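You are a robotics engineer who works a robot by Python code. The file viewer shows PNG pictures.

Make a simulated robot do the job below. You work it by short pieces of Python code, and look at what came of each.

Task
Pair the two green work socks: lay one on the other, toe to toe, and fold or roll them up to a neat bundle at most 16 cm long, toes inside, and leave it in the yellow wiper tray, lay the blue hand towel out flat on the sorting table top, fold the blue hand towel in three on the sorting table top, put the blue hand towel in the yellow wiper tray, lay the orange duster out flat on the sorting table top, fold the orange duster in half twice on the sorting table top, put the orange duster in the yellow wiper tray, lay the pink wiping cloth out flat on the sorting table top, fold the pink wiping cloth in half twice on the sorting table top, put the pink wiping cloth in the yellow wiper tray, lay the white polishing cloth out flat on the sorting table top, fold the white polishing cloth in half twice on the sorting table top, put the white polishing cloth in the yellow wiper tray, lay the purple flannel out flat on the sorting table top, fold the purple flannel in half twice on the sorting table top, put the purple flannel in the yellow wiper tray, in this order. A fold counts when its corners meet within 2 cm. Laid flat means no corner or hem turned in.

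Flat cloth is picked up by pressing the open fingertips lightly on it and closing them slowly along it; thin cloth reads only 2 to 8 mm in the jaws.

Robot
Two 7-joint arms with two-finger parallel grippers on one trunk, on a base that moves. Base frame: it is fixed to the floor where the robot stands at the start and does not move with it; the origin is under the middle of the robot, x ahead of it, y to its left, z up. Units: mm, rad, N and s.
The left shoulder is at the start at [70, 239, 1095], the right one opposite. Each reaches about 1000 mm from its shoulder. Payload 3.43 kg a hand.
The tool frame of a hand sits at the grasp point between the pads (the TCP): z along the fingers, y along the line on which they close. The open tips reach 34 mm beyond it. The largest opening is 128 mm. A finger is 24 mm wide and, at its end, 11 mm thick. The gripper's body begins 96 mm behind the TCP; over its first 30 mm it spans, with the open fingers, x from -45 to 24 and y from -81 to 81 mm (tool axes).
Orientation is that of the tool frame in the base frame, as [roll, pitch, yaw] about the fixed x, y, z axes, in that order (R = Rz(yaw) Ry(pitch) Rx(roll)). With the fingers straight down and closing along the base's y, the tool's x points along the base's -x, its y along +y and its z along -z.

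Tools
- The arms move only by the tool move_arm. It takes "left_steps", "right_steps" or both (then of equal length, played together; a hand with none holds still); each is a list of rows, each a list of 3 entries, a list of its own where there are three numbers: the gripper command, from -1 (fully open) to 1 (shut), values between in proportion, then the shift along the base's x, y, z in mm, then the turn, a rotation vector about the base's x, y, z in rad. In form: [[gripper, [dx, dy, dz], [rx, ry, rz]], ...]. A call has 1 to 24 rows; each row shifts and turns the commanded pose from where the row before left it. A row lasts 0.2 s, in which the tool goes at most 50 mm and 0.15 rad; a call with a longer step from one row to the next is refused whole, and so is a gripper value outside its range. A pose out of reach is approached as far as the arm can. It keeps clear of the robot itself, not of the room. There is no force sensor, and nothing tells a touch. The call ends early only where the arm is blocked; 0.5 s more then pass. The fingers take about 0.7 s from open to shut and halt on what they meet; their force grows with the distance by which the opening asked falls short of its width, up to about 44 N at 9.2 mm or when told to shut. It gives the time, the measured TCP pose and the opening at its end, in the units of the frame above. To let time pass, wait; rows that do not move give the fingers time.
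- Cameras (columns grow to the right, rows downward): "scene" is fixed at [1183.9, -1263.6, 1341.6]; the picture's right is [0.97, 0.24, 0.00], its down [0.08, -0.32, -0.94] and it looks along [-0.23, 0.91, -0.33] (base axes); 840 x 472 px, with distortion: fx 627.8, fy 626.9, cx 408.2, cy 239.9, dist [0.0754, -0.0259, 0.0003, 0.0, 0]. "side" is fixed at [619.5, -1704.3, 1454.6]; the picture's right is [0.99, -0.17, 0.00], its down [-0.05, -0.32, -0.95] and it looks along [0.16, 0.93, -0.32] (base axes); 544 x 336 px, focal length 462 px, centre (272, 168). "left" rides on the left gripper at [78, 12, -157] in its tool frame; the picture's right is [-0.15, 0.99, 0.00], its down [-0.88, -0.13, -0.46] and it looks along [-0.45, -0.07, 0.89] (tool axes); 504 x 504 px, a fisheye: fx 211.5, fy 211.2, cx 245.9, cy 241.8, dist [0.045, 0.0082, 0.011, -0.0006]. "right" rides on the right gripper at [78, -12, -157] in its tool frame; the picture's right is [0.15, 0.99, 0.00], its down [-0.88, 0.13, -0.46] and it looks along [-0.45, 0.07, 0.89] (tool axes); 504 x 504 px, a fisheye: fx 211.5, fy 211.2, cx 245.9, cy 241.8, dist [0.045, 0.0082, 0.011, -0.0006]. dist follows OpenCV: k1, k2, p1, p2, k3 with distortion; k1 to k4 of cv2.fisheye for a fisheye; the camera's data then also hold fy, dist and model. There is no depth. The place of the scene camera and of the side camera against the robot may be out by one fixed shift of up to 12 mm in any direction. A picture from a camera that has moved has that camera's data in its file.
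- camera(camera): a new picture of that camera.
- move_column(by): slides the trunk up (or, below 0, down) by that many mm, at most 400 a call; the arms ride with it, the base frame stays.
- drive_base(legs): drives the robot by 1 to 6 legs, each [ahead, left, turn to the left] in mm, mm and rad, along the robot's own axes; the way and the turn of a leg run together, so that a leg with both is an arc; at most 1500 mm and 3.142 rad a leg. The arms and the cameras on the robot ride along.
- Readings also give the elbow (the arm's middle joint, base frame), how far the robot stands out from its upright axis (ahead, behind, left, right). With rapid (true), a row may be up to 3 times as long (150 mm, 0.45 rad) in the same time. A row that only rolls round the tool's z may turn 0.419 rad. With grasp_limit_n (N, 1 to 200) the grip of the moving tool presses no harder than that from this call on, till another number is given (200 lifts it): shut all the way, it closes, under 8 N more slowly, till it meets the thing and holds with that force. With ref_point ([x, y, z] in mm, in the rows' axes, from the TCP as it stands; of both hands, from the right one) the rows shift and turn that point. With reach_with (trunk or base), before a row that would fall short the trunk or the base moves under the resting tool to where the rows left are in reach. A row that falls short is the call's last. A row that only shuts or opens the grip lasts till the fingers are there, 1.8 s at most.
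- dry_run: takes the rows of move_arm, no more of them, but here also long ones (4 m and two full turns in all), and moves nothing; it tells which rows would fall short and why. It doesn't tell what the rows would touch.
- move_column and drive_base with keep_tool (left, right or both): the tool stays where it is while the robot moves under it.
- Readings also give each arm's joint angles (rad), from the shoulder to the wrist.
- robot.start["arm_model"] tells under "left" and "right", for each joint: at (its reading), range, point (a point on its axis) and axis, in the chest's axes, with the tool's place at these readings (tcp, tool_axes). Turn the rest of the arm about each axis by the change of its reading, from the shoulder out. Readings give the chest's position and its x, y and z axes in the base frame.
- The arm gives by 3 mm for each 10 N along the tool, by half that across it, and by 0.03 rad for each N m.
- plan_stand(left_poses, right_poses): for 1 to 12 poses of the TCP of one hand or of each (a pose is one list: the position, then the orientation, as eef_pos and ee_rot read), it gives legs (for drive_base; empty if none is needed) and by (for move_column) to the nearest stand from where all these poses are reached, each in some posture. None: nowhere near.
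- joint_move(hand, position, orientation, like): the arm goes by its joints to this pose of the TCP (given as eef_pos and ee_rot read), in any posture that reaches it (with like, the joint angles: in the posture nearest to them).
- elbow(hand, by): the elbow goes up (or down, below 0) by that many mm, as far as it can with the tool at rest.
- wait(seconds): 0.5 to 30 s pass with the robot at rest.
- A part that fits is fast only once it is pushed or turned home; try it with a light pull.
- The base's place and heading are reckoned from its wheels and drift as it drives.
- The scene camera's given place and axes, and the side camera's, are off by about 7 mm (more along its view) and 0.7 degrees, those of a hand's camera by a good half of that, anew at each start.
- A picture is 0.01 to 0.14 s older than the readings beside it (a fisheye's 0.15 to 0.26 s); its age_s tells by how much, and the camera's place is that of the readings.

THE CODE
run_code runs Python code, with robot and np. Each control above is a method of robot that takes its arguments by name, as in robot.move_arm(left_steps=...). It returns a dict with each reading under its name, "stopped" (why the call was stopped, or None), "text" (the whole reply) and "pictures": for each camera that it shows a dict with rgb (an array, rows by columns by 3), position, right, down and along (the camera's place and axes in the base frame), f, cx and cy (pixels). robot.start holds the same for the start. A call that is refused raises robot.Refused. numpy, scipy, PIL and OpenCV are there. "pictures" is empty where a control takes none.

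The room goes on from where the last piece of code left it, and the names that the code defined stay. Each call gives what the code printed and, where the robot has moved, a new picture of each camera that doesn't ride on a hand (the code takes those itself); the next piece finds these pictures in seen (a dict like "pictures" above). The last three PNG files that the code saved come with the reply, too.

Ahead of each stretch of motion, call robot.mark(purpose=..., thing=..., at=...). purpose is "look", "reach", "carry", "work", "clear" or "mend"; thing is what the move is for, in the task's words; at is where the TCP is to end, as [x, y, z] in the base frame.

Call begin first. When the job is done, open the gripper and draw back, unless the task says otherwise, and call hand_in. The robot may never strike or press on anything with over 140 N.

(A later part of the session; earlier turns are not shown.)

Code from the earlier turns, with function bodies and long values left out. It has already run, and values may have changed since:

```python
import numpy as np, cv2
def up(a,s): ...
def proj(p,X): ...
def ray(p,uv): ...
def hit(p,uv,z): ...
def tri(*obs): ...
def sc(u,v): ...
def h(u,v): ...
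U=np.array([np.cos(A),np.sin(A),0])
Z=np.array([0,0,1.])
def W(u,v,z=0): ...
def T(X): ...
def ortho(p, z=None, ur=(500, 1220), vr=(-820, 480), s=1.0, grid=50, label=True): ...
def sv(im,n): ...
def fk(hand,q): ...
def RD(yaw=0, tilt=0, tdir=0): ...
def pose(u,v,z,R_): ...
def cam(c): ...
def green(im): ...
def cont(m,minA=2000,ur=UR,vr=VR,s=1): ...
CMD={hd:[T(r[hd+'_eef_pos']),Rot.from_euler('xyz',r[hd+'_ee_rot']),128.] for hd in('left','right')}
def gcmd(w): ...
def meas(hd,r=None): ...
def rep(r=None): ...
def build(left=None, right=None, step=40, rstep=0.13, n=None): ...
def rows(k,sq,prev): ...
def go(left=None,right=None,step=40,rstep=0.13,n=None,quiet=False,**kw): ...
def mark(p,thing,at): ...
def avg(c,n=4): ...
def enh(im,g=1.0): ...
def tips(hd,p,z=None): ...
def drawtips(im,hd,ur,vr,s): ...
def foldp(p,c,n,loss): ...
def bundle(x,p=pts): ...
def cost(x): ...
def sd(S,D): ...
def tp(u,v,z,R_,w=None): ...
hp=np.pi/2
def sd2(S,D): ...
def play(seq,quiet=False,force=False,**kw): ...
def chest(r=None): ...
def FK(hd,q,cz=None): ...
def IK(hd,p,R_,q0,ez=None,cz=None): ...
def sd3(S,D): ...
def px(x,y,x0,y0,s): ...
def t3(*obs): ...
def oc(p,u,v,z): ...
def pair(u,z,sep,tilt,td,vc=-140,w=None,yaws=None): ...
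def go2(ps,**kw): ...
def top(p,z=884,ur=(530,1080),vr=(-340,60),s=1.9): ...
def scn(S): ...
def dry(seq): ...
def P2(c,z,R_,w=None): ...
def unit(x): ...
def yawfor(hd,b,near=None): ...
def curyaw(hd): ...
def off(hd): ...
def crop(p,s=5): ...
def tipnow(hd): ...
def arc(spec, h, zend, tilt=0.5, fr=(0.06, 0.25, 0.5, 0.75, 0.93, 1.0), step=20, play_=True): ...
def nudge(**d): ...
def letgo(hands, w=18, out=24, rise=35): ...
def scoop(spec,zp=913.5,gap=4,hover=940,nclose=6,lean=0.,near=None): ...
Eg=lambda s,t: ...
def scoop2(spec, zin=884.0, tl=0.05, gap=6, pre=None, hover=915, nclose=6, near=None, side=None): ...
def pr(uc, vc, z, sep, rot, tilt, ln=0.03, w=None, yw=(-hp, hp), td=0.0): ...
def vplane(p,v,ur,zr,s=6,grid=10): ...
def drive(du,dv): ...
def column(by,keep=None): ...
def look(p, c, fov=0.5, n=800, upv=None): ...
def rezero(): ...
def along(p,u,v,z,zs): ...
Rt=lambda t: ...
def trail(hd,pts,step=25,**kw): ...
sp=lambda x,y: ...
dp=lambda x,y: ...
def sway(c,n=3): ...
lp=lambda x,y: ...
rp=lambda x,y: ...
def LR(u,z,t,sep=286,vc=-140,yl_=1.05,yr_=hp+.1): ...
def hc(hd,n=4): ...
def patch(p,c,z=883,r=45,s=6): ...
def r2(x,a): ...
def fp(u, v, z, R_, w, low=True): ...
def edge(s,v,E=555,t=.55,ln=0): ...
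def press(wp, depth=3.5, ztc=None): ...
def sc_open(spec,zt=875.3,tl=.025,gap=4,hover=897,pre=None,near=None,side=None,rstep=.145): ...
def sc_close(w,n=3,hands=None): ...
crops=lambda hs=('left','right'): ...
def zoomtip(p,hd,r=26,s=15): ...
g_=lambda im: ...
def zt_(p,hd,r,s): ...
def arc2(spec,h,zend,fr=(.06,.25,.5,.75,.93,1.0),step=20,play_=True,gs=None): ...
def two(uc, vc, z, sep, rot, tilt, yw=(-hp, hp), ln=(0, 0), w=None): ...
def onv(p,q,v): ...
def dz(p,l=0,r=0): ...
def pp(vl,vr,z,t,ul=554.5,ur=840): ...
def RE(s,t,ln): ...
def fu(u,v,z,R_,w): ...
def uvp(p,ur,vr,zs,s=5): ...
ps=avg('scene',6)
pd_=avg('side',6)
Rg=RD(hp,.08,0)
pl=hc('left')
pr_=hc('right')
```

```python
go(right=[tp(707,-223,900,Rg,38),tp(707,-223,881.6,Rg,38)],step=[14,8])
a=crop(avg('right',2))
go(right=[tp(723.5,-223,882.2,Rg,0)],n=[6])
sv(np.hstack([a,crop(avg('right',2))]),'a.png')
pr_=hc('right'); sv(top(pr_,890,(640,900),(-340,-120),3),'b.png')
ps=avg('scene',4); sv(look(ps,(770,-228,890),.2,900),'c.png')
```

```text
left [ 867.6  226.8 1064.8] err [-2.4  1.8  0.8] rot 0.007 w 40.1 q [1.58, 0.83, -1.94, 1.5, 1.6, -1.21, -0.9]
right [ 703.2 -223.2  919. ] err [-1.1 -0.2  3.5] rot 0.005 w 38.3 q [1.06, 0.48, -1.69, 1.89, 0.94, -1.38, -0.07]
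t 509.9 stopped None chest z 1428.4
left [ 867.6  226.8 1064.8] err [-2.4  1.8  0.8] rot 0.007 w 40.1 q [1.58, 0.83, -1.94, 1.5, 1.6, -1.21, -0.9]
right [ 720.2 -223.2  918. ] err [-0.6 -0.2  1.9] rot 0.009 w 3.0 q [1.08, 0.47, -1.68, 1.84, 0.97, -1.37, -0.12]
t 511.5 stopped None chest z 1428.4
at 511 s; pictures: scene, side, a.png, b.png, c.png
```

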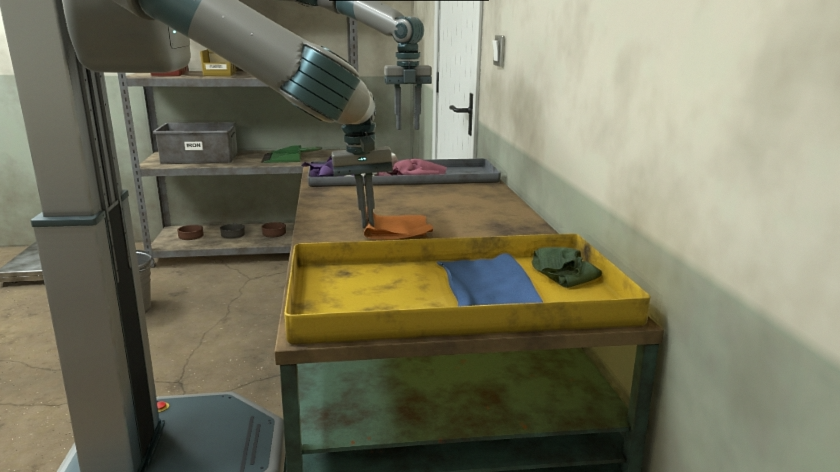

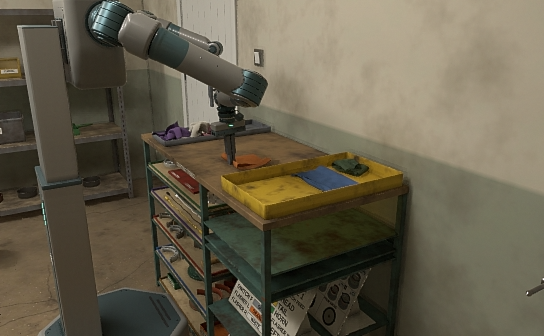

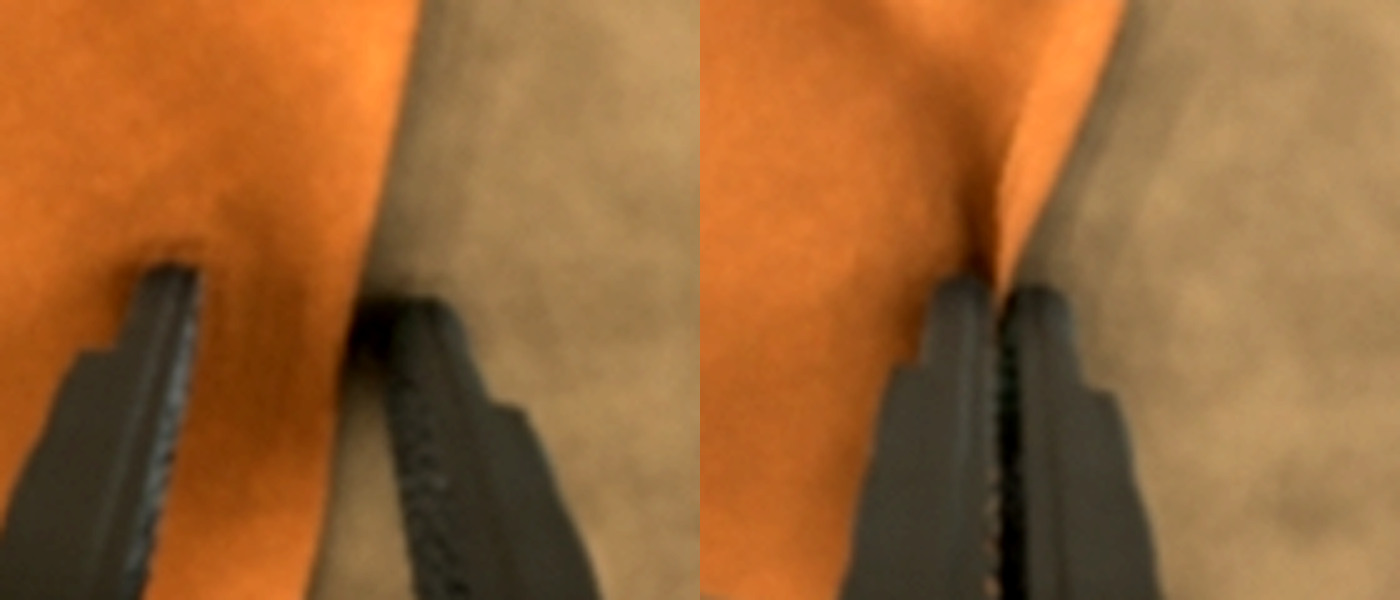

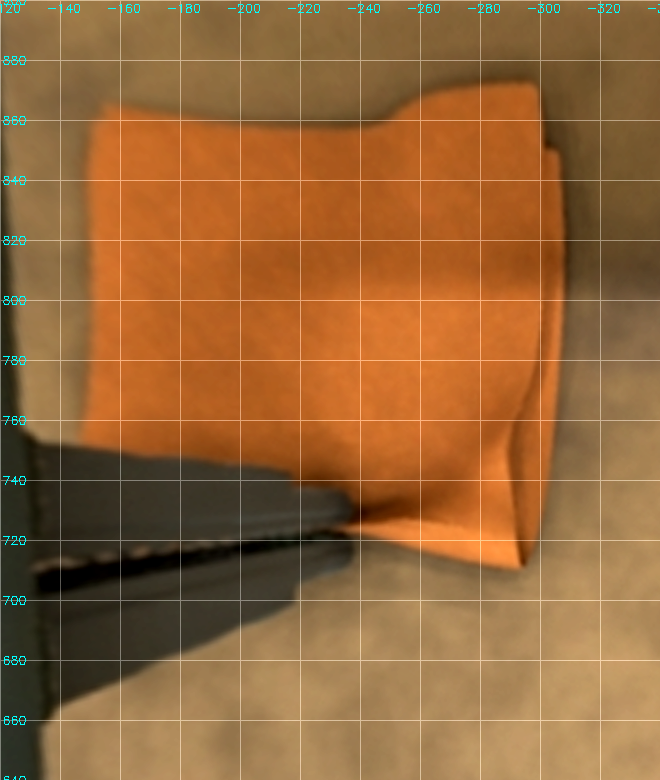

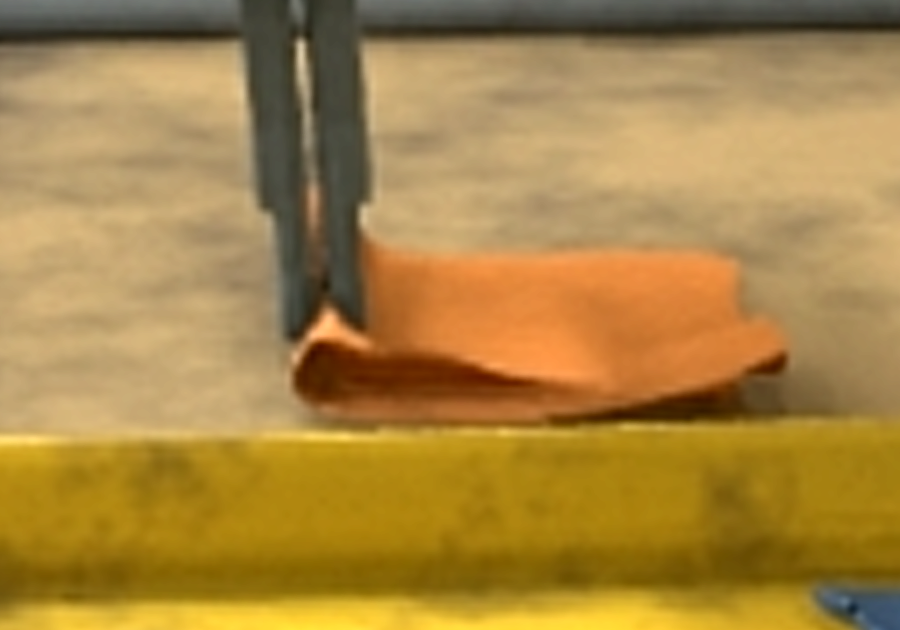

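```python
mark('carry','folded orange duster',(640,-668,925))
R0=RD(hp,0,0)
go(right=[tp(735,-223,915,Rg),tp(775,-225,975,Rg),tp(815,-230,1035,R0),tp(825,-260,1100,R0),tp(825,-330,1130,R0)],step=[14,20,24,28,28])
ps=avg('scene',3); pd_=avg('side',3)
sv(np.hstack([look(ps,(825,-330,1050),.33,700),look(pd_,(825,-330,1050),.25,700)]),'a.png')
pl=hc('left'); sv(np.hstack([pl['rgb'],hc('right')['rgb']]),'b.png')
```

```text
left [ 867.5  226.5 1064.9] err [-2.5  1.5  0.9] rot 0.007 w 40.1 q [1.58, 0.83, -1.94, 1.5, 1.6, -1.21, -0.9]
right [ 824.3 -330.4 1166.3] err [-0.7 -0.4  2.3] rot 0.005 w 3.0 q [1.44, 0.66, -1.45, 1.77, 1.48, -1.63, -0.47]
t 515.4 stopped None chest z 1429.5
at 516 s; pictures: scene, side, a.png, b.png
```

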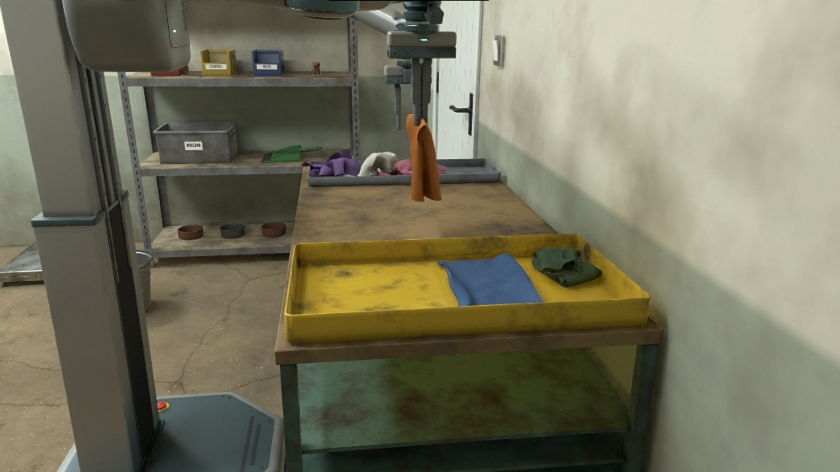

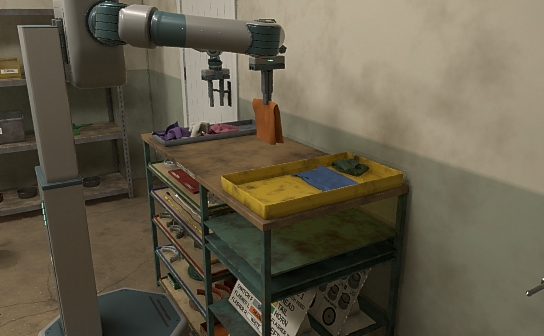

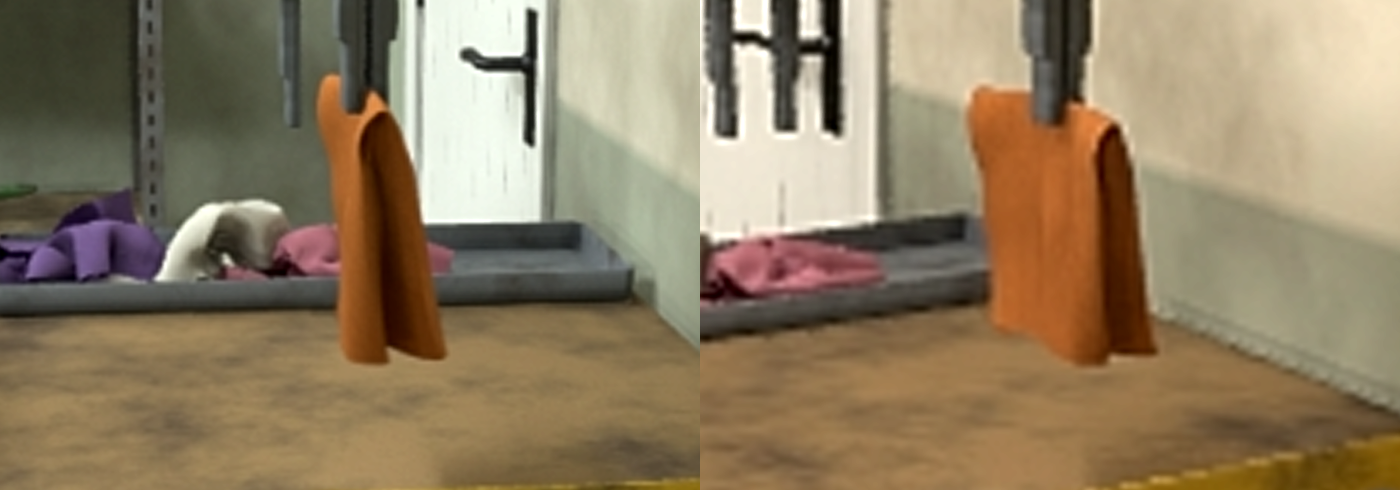

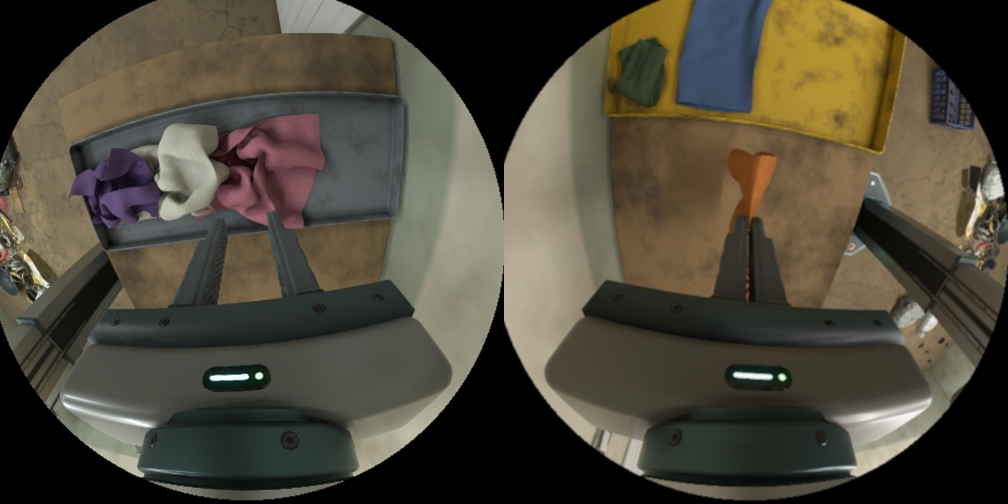

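```python
print(onv(ps,proj(ps,W(825,-410,985)),-410))
vv=-667
go(right=[tp(825,-420,1135,R0),tp(825,-600,1125,R0),tp(825,vv+12,1095,R0),tp(824,vv,1062,R0),tp(800,vv,1037,R0),tp(765,vv,1012,RD(hp,.1,0)),tp(722,vv,970,RD(hp,.28,0)),tp(682,vv,925,RD(hp,.45,0)),tp(660,vv,900,RD(hp,.52,0))],step=[30,32,22,16,16,16,18,18,14])
ps=avg('scene',3); pr_=hc('right')
sv(look(ps,(740,-660,900),.45,900),'a.png')
sv(top(pr_,892,(570,880),(-770,-530),2.6),'b.png')
```

```text
[ 825.1 -410.   985. ]
left [ 868.4  225.5 1065.3] err [-1.6  0.5  1.3] rot 0.007 w 40.1 q [1.58, 0.83, -1.94, 1.49, 1.6, -1.21, -0.91]
right [ 641.7 -666.4  932.2] err [-1.4  0.6  2.7] rot 0.010 w 2.7 q [0.73, 1.48, -1.6, 1.99, 0.36, -0.54, -0.31]
t 525.0 stopped None chest z 1430.0
at 525 s; pictures: scene, side, a.png, b.png
```

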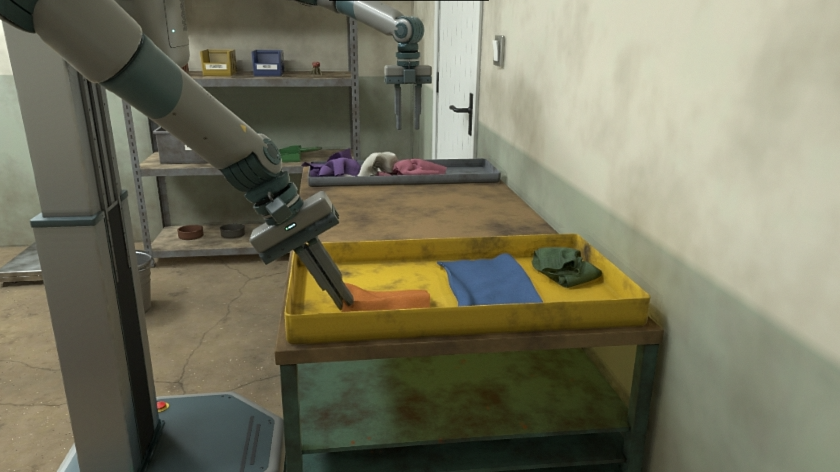

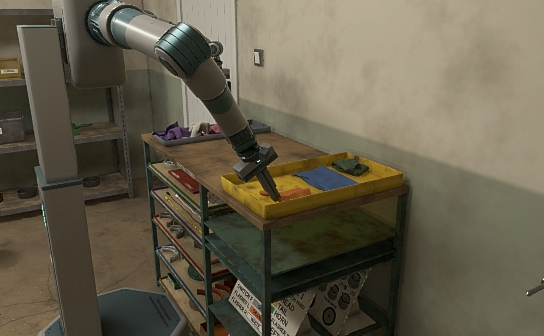

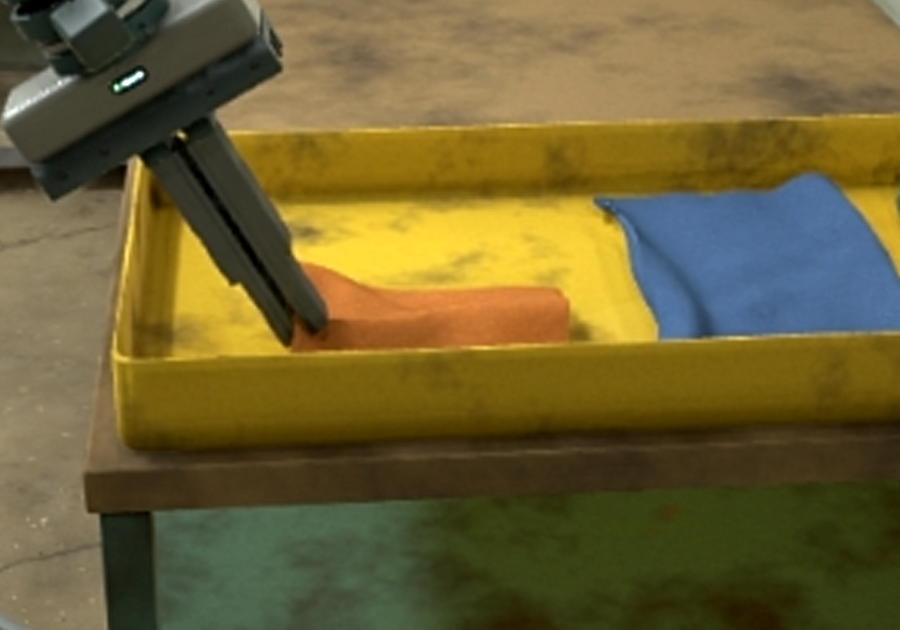

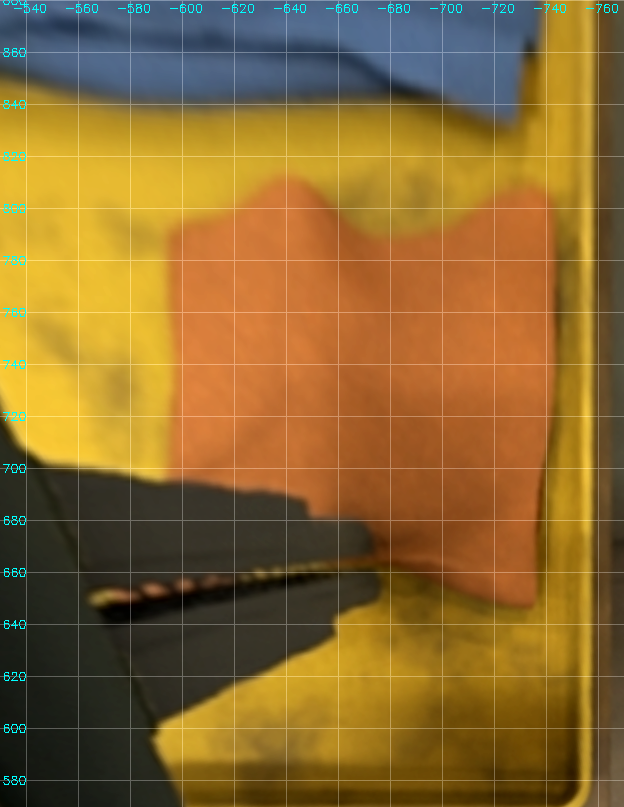

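```python
ps=avg('scene',8); pd_=avg('side',8); pr_=hc('right',8)
sv(np.hstack([look(ps,(760,-640,895),.22,700),look(pd_,(740,-640,895),.2,700)]),'a.png')
sv(look(pr_,(770,-660,892),.9,1100,upv=U),'b.png')
```

```text
at 525 s; pictures: a.png, b.png
```

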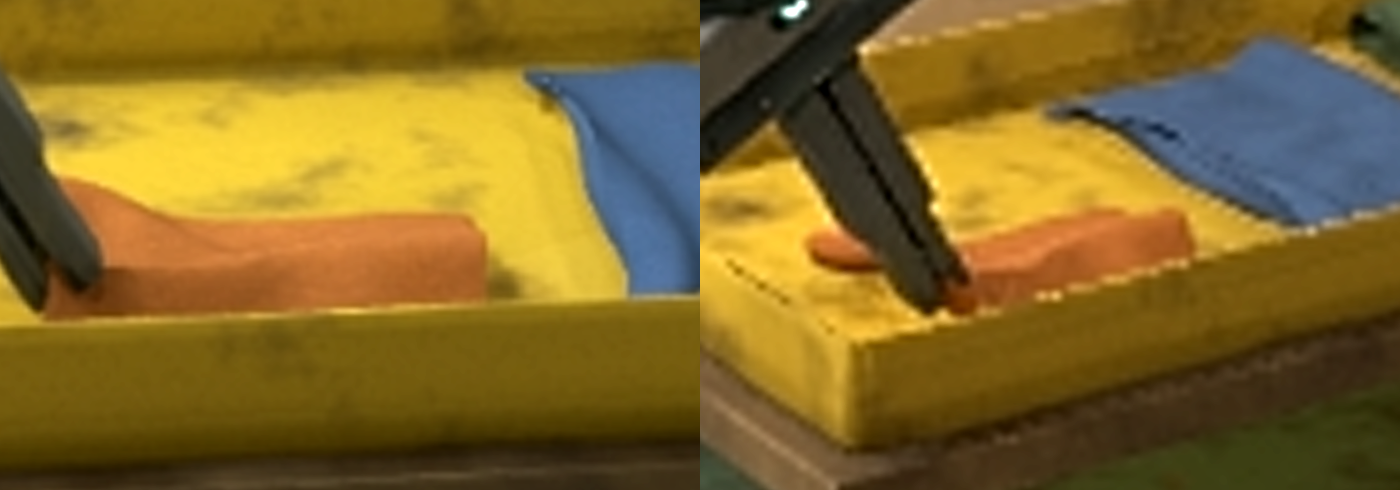

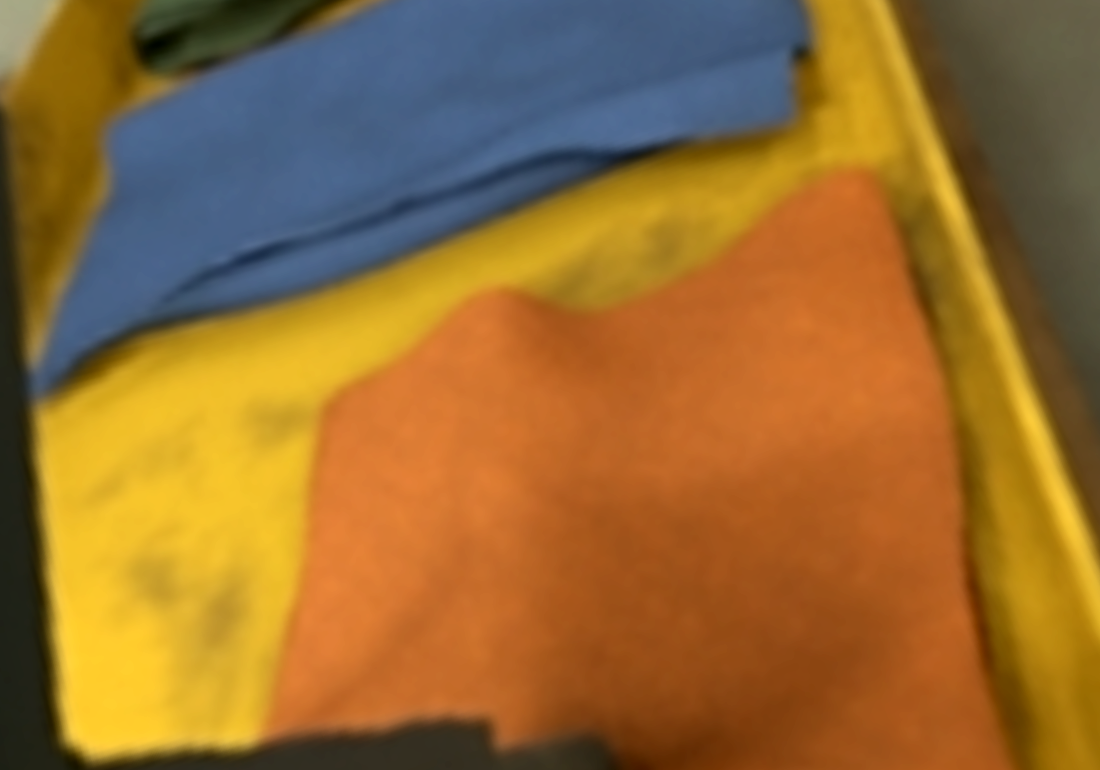

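```python
mark('clear','folded orange duster',(850,-600,1010))
letgo(['right'],w=34,out=10,rise=40)
go(right=[tp(740,-650,975,RD(hp,.15,0),34),tp(850,-590,975,RD(hp,-.25,0),34)],step=40)
pr_=hc('right',6)
sv(top(pr_,892,(570,880),(-770,-530),2.6),'a.png')
sv(look(pr_,(780,-640,892),.7,1100),'b.png')
ps=avg('scene',6); sv(look(ps,(740,-640,895),.3,900),'c.png')
```

```text
left [ 867.9  225.8 1065.6] err [-2.1  0.8  1.6] rot 0.007 w 40.1 q [1.58, 0.83, -1.94, 1.51, 1.6, -1.21, -0.9]
right [ 858.3 -592.2 1009.7] err [-0.1 -2.2  1.8] rot 0.008 w 34.1 q [1.24, 0.78, -1.48, 1.07, 1.5, -1.57, -1.28]
t 529.8 stopped None chest z 1427.2
at 530 s; pictures: scene, side, a.png, b.png, c.png
```

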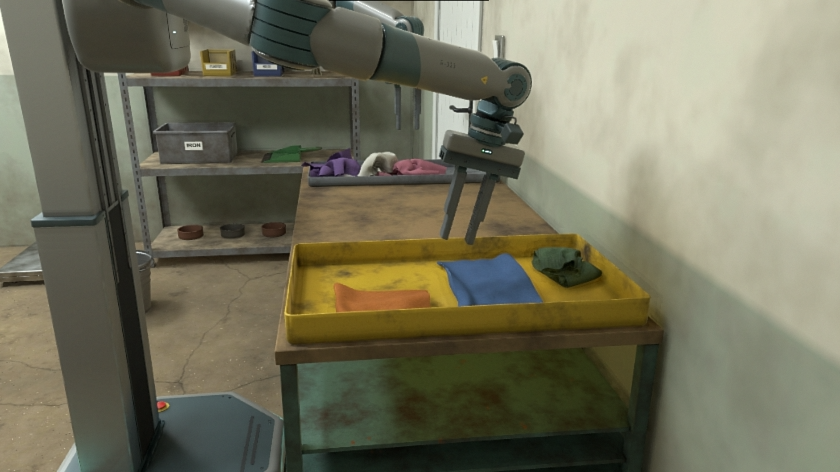

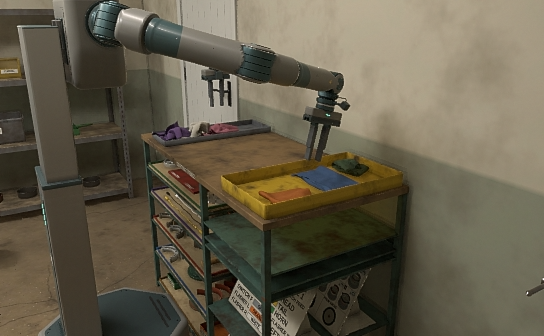

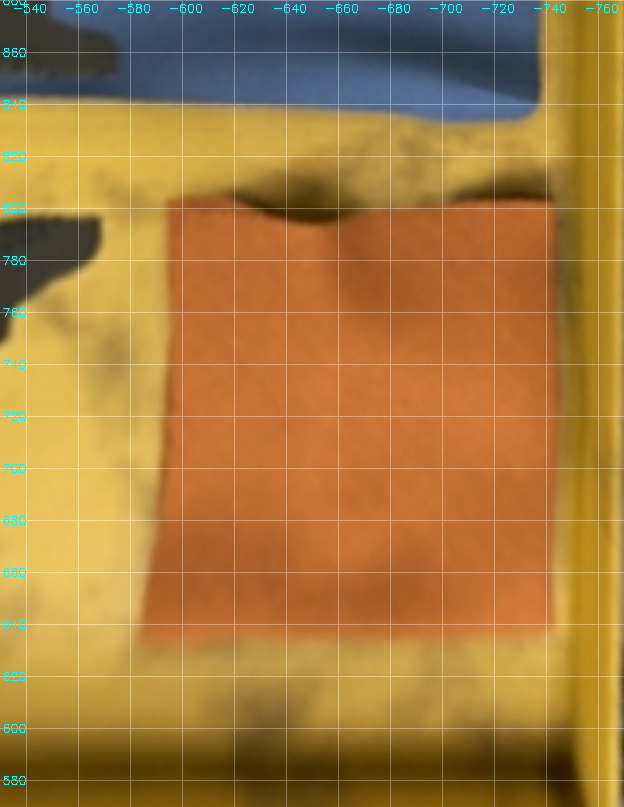

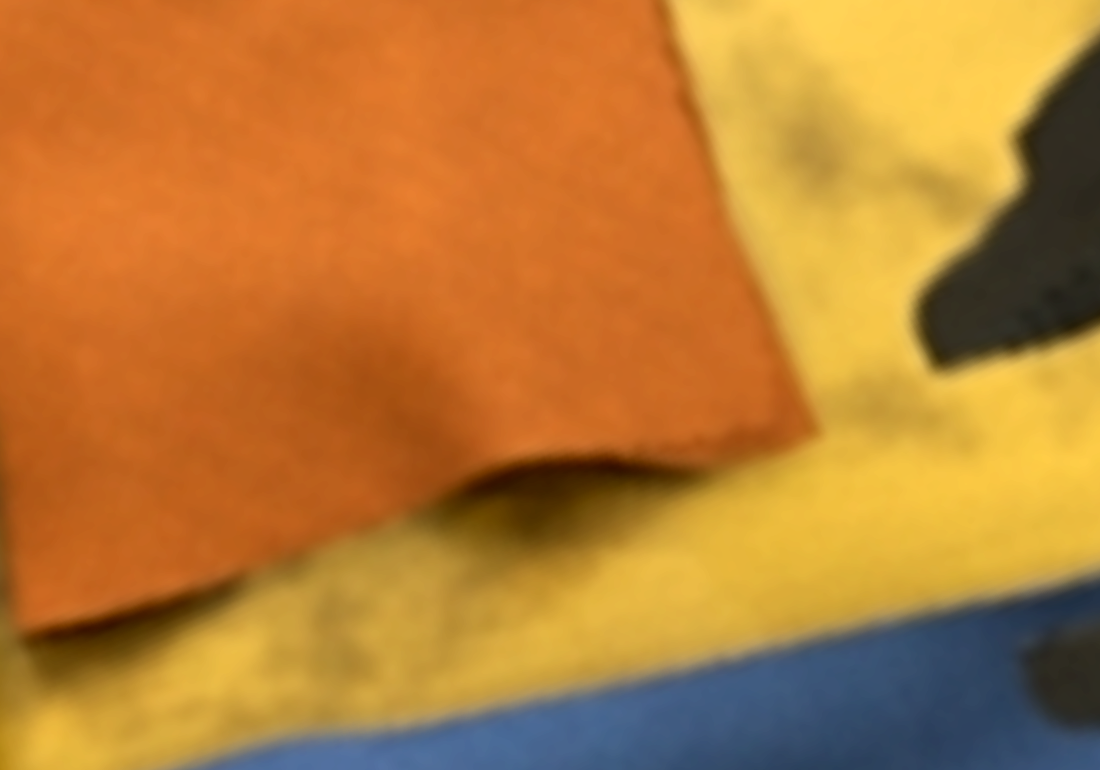

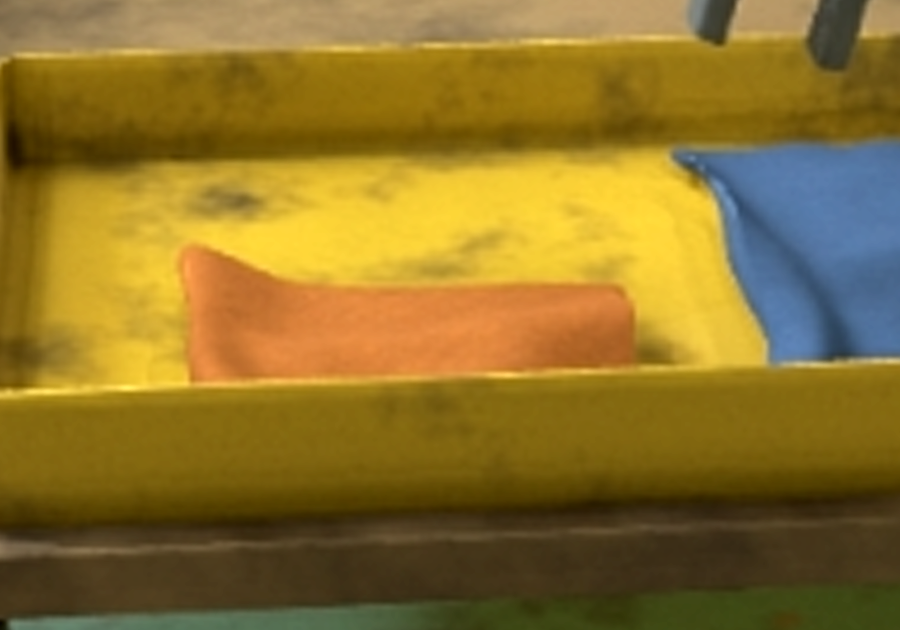

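```python
pl=hc('left',6); ps=avg('scene',8); pd_=avg('side',8)
PL0=pl
sv(look(pl,(940,200,905),.55,1000,upv=U),'a.png')
sv(look(ps,(900,230,905),.16,1100),'b.png')
sv(look(pd_,(900,230,905),.16,1100),'c.png')
print(T(pl['position']))
```

```text
[ 879.77762143  303.62982006 1223.102     ]
at 530 s; pictures: a.png, b.png, c.png
```

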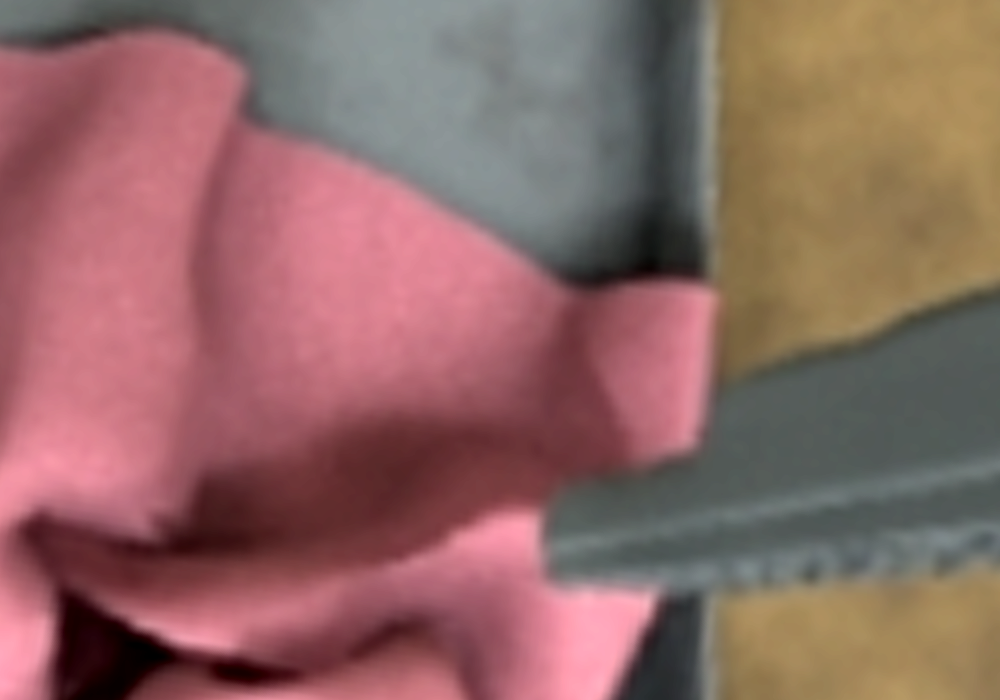

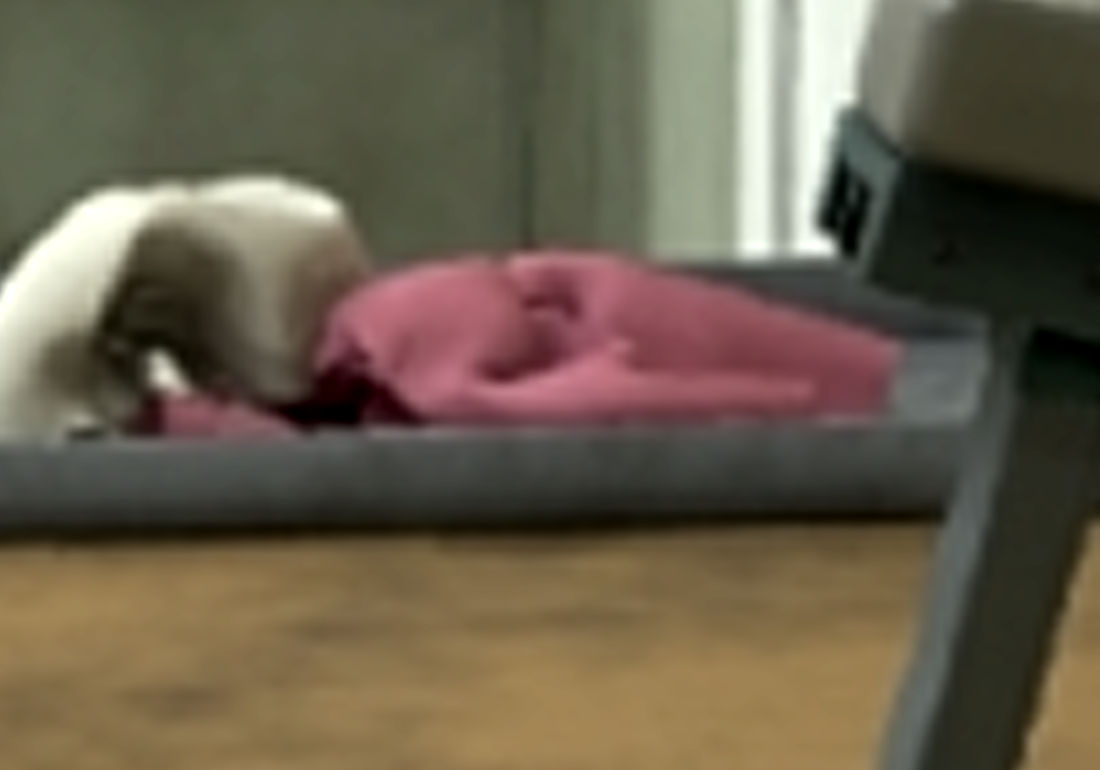

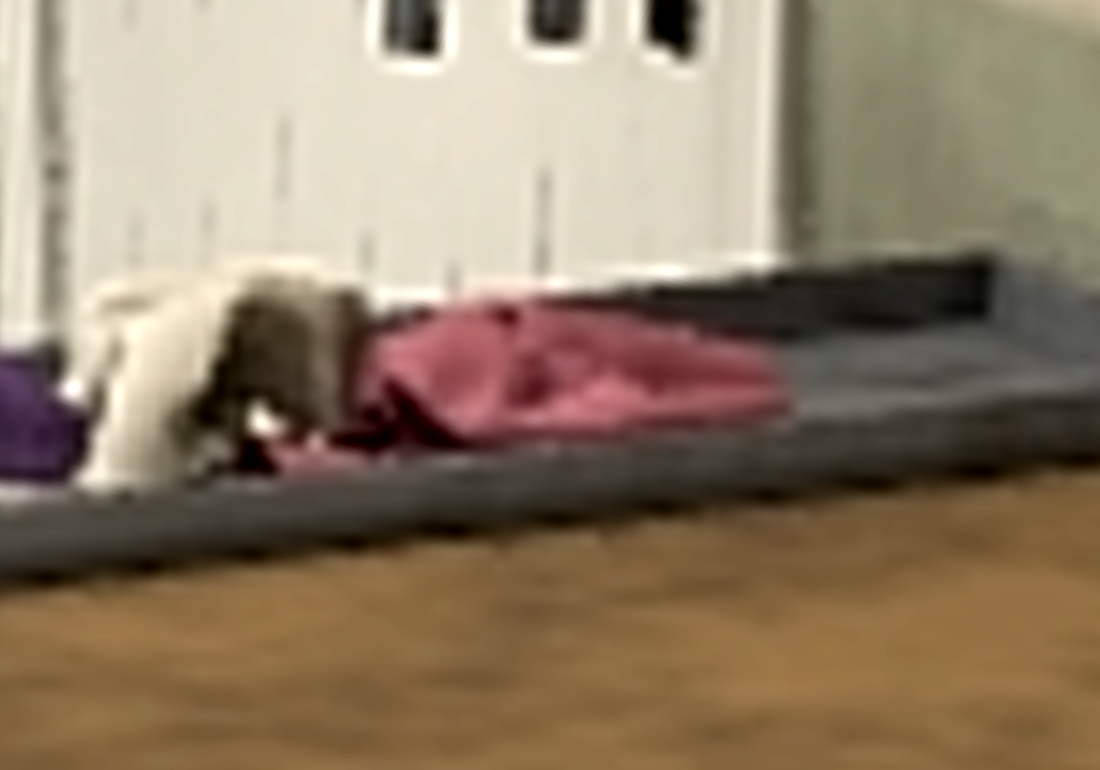

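```python
def lk(p,c,fov,n,x,y,upv=None):
    X=W(*c); a=unit(X-p['position']); r=unit(np.cross(a,Z if upv is None else upv)); d=np.cross(a,r)
    xx=-fov/2+fov*x/(n-1); yy=-fov/2+fov*(y+int(n*.15))/(n-1)
    return (p,proj(p,p['position']+300*(a+xx*r+yy*d)))
def onz(o,z):
    p,q=o; d=ray(p,q); return T(p['position']+d*(z-p['position'][2])/d[2]).round(1)
L=lambda x,y:lk(pl,(940,200,905),.55,1000,x,y,U); S=lambda x,y:lk(ps,(900,230,905),.16,1100,x,y); D=lambda x,y:lk(pd_,(900,230,905),.16,1100,x,y)
print('B',t3(L(718,292),S(815,385)),t3(L(718,292),D(775,385)))
print('rim',t3(L(712,292),S(815,424)),t3(L(712,292),D(775,418)), onz(L(712,150),907))
for q in [(718,292),(700,440),(655,600),(570,290),(640,280),(250,120),(245,75),(160,30),(630,445)]: print(q,[onz(L(*q),z)[:2].tolist() for z in (890,905,920)])
```

```text
B (array([956.7, 159.7, 917.9]), [5.7, 5.7]) (array([950.8, 160.2, 915.4]), [0.8, 0.8])
rim (array([957.6, 156.7, 908.1]), [4.4, 4.4]) (array([951.4, 157.7, 905.3]), [2.5, 2.5]) [982.1 156.5 907. ]
(718, 292) [[957.4, 148.0], [953.9, 155.0], [950.4, 162.0]]
(700, 440) [[926.6, 152.7], [924.5, 159.5], [922.4, 166.3]]
(655, 600) [[894.6, 163.0], [893.9, 169.3], [893.2, 175.7]]
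(570, 290) [[955.7, 180.3], [952.3, 185.9], [948.9, 191.4]]
(640, 280) [[958.8, 165.2], [955.2, 171.4], [951.7, 177.7]]
(250, 120) [[984.7, 245.4], [980.0, 248.0], [975.2, 250.7]]
(245, 75) [[993.6, 246.6], [988.4, 249.2], [983.3, 251.7]]
(160, 30) [[1000.8, 263.1], [995.3, 264.9], [989.9, 266.7]]
(630, 445) [[925.0, 167.9], [923.0, 174.0], [921.0, 180.1]]
at 530 s; pictures: none, as the robot has not moved
```

```python
mark('reach','pink wiping cloth corner',(937,172,944))
Rp=RD(-np.pi)
go(left=[tp(900,200,1000,RD(-2.35),42),tp(937,172,945,Rp,44)],right=[tp(800,-450,1030,RD(1.4,.45,1.3),40),tp(745,-290,1040,RD(1.2,1.1,1.2),44)],step=45,rstep=.145)
pl=hc('left',6); pr_=hc('right',6)
sv(np.hstack([look(pl,(945,175,912),.6,700),look(pr_,(945,175,912),.4,700)]),'a.png')
ps=avg('scene',8); sv(look(ps,(930,170,915),.12,900),'b.png')
```

```text
left [937.  172.4 979.1] err [-0.   0.4  0.1] rot 0.005 w 43.1 q [1.41, 0.57, -1.9, 1.1, 1.64, -1.14, -2.6]
right [ 733.3 -316.3 1056.1] err [-0.7  2.   0.7] rot 0.008 w 43.2 q [0.67, 1.1, -1.2, 2.0, 1.88, -0.37, -0.96]
t 533.6 stopped None chest z 1427.7
at 534 s; pictures: scene, side, a.png, b.png
```

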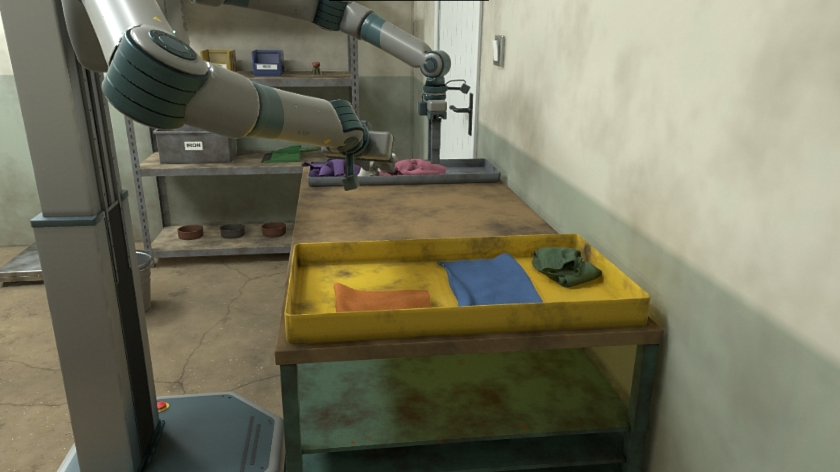

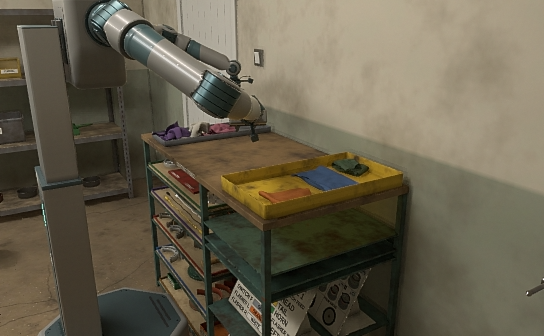

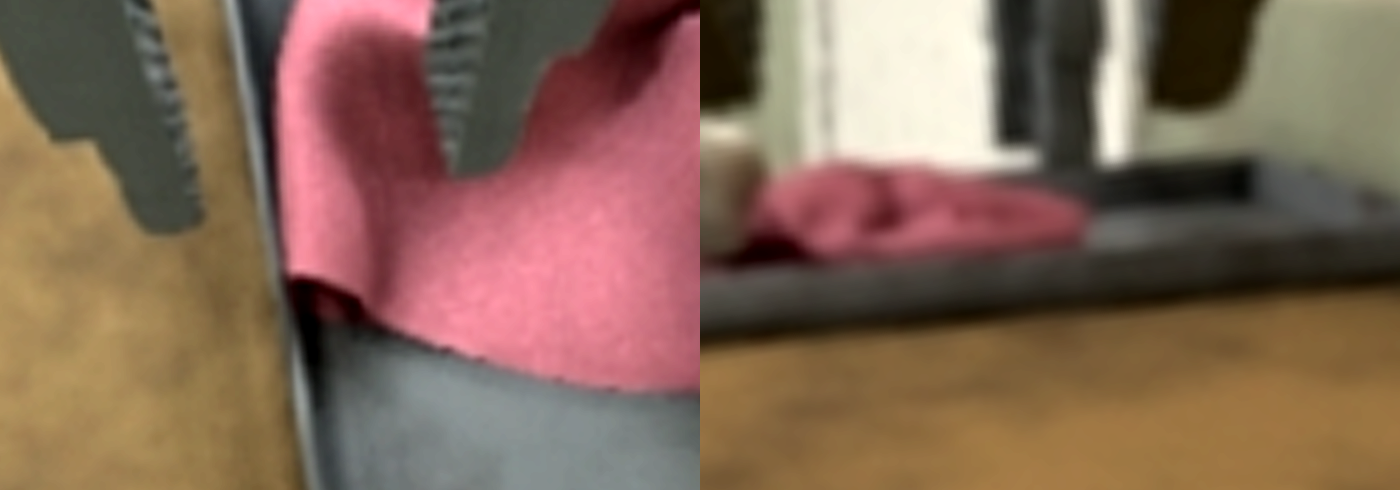

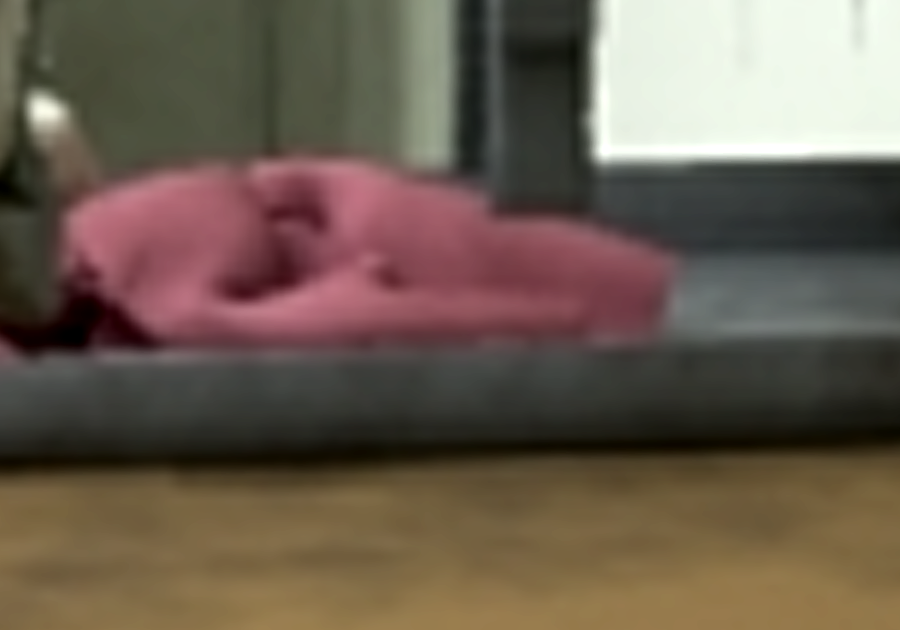

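```python
PL1=pl
sv(np.hstack([top(PL0,890,(860,1040),(230,380),4.5),top(PL1,890,(860,1040),(230,380),4.5)]),'a.png')
sv(look(PL1,(930,290,900),.9,1100),'b.png')
```

```text
at 534 s; pictures: a.png, b.png
```

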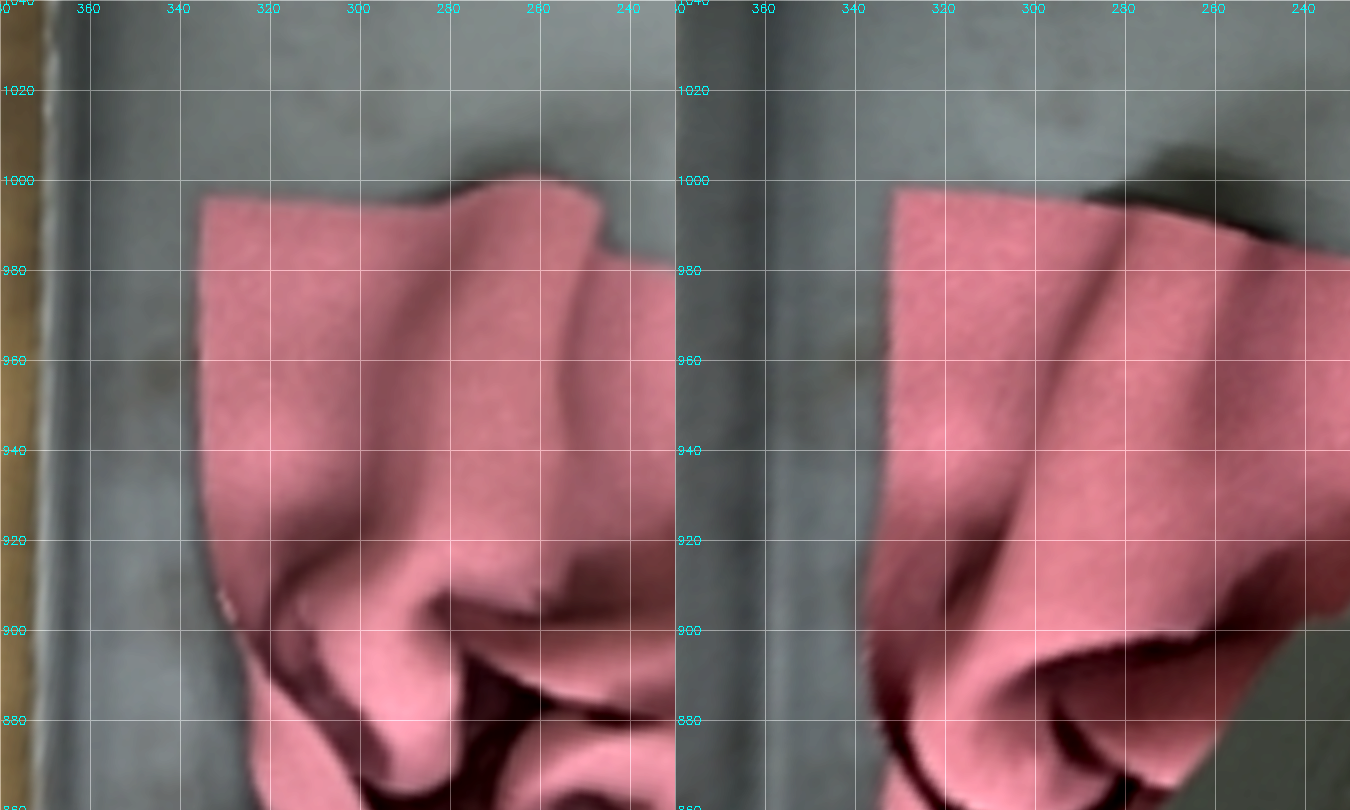

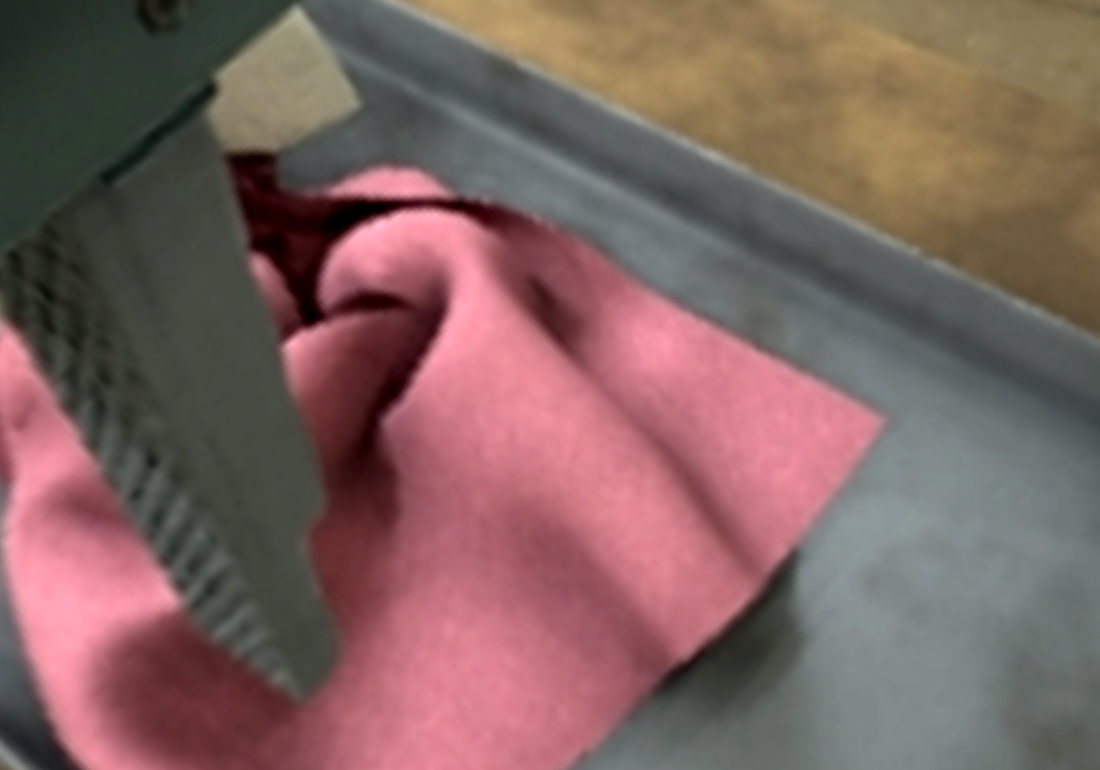

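```python
mark('reach','pink wiping cloth corner',(980,314,916))
Rp=RD(-np.pi,.15,0)
go(left=[tp(975,290,950,Rp,30),tp(984,314,915,Rp,25),tp(984,314,893,Rp,25)],step=[40,25,12],quiet=True)
print(meas('left')[0],CMD['left'][0])
pl=hc('left',3); sv(patch(pl,(985,315),885),'a.png')
go(left=[tp(984,314,882,Rp,25)],step=6)
sv(crop(avg('left',2)),'b.png')
```

```text
Traceback (most recent call last):
  File "code168", line 3, in <module>
    go(left=[tp(975,290,950,Rp,30),tp(984,314,915,Rp,25),tp(984,314,893,Rp,25)],step=[40,25,12],quiet=True)
    ~~^^^^^^^^^^^^^^^^^^^^^^^^^^^^^^^^^^^^^^^^^^^^^^^^^^^^^^^^^^^^^^^^^^^^^^^^^^^^^^^^^^^^^^^^^^^^^^^^^^^^^
  File "code6", line 71, in go
    def go(left=None,right=None,step=40,rstep=0.13,n=None,quiet=False,**kw): return play(build(left,right,step,rstep,n),quiet,**kw)
                                                                                    ~~~~^^^^^^^^^^^^^^^^^^^^^^^^^^^^^^^^^^^^^^^^^^^
  File "code34", line 6, in play
    if 'every row is in reach' not in t: raise RuntimeError('dry: '+t)
                                         ^^^^^^^^^^^^^^^^^^^^^^^^^^^^^
RuntimeError: dry: left hand would fall short: row 8 (row 8: joint 7 at its end (1 is at the shoulder); short by 12.0 mm and 0.0 rad; another posture of the arm reaches the last pose; with reach_with the robot looks for a place from which the rows are in reach)
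at 534 s; pictures: scene, side
```

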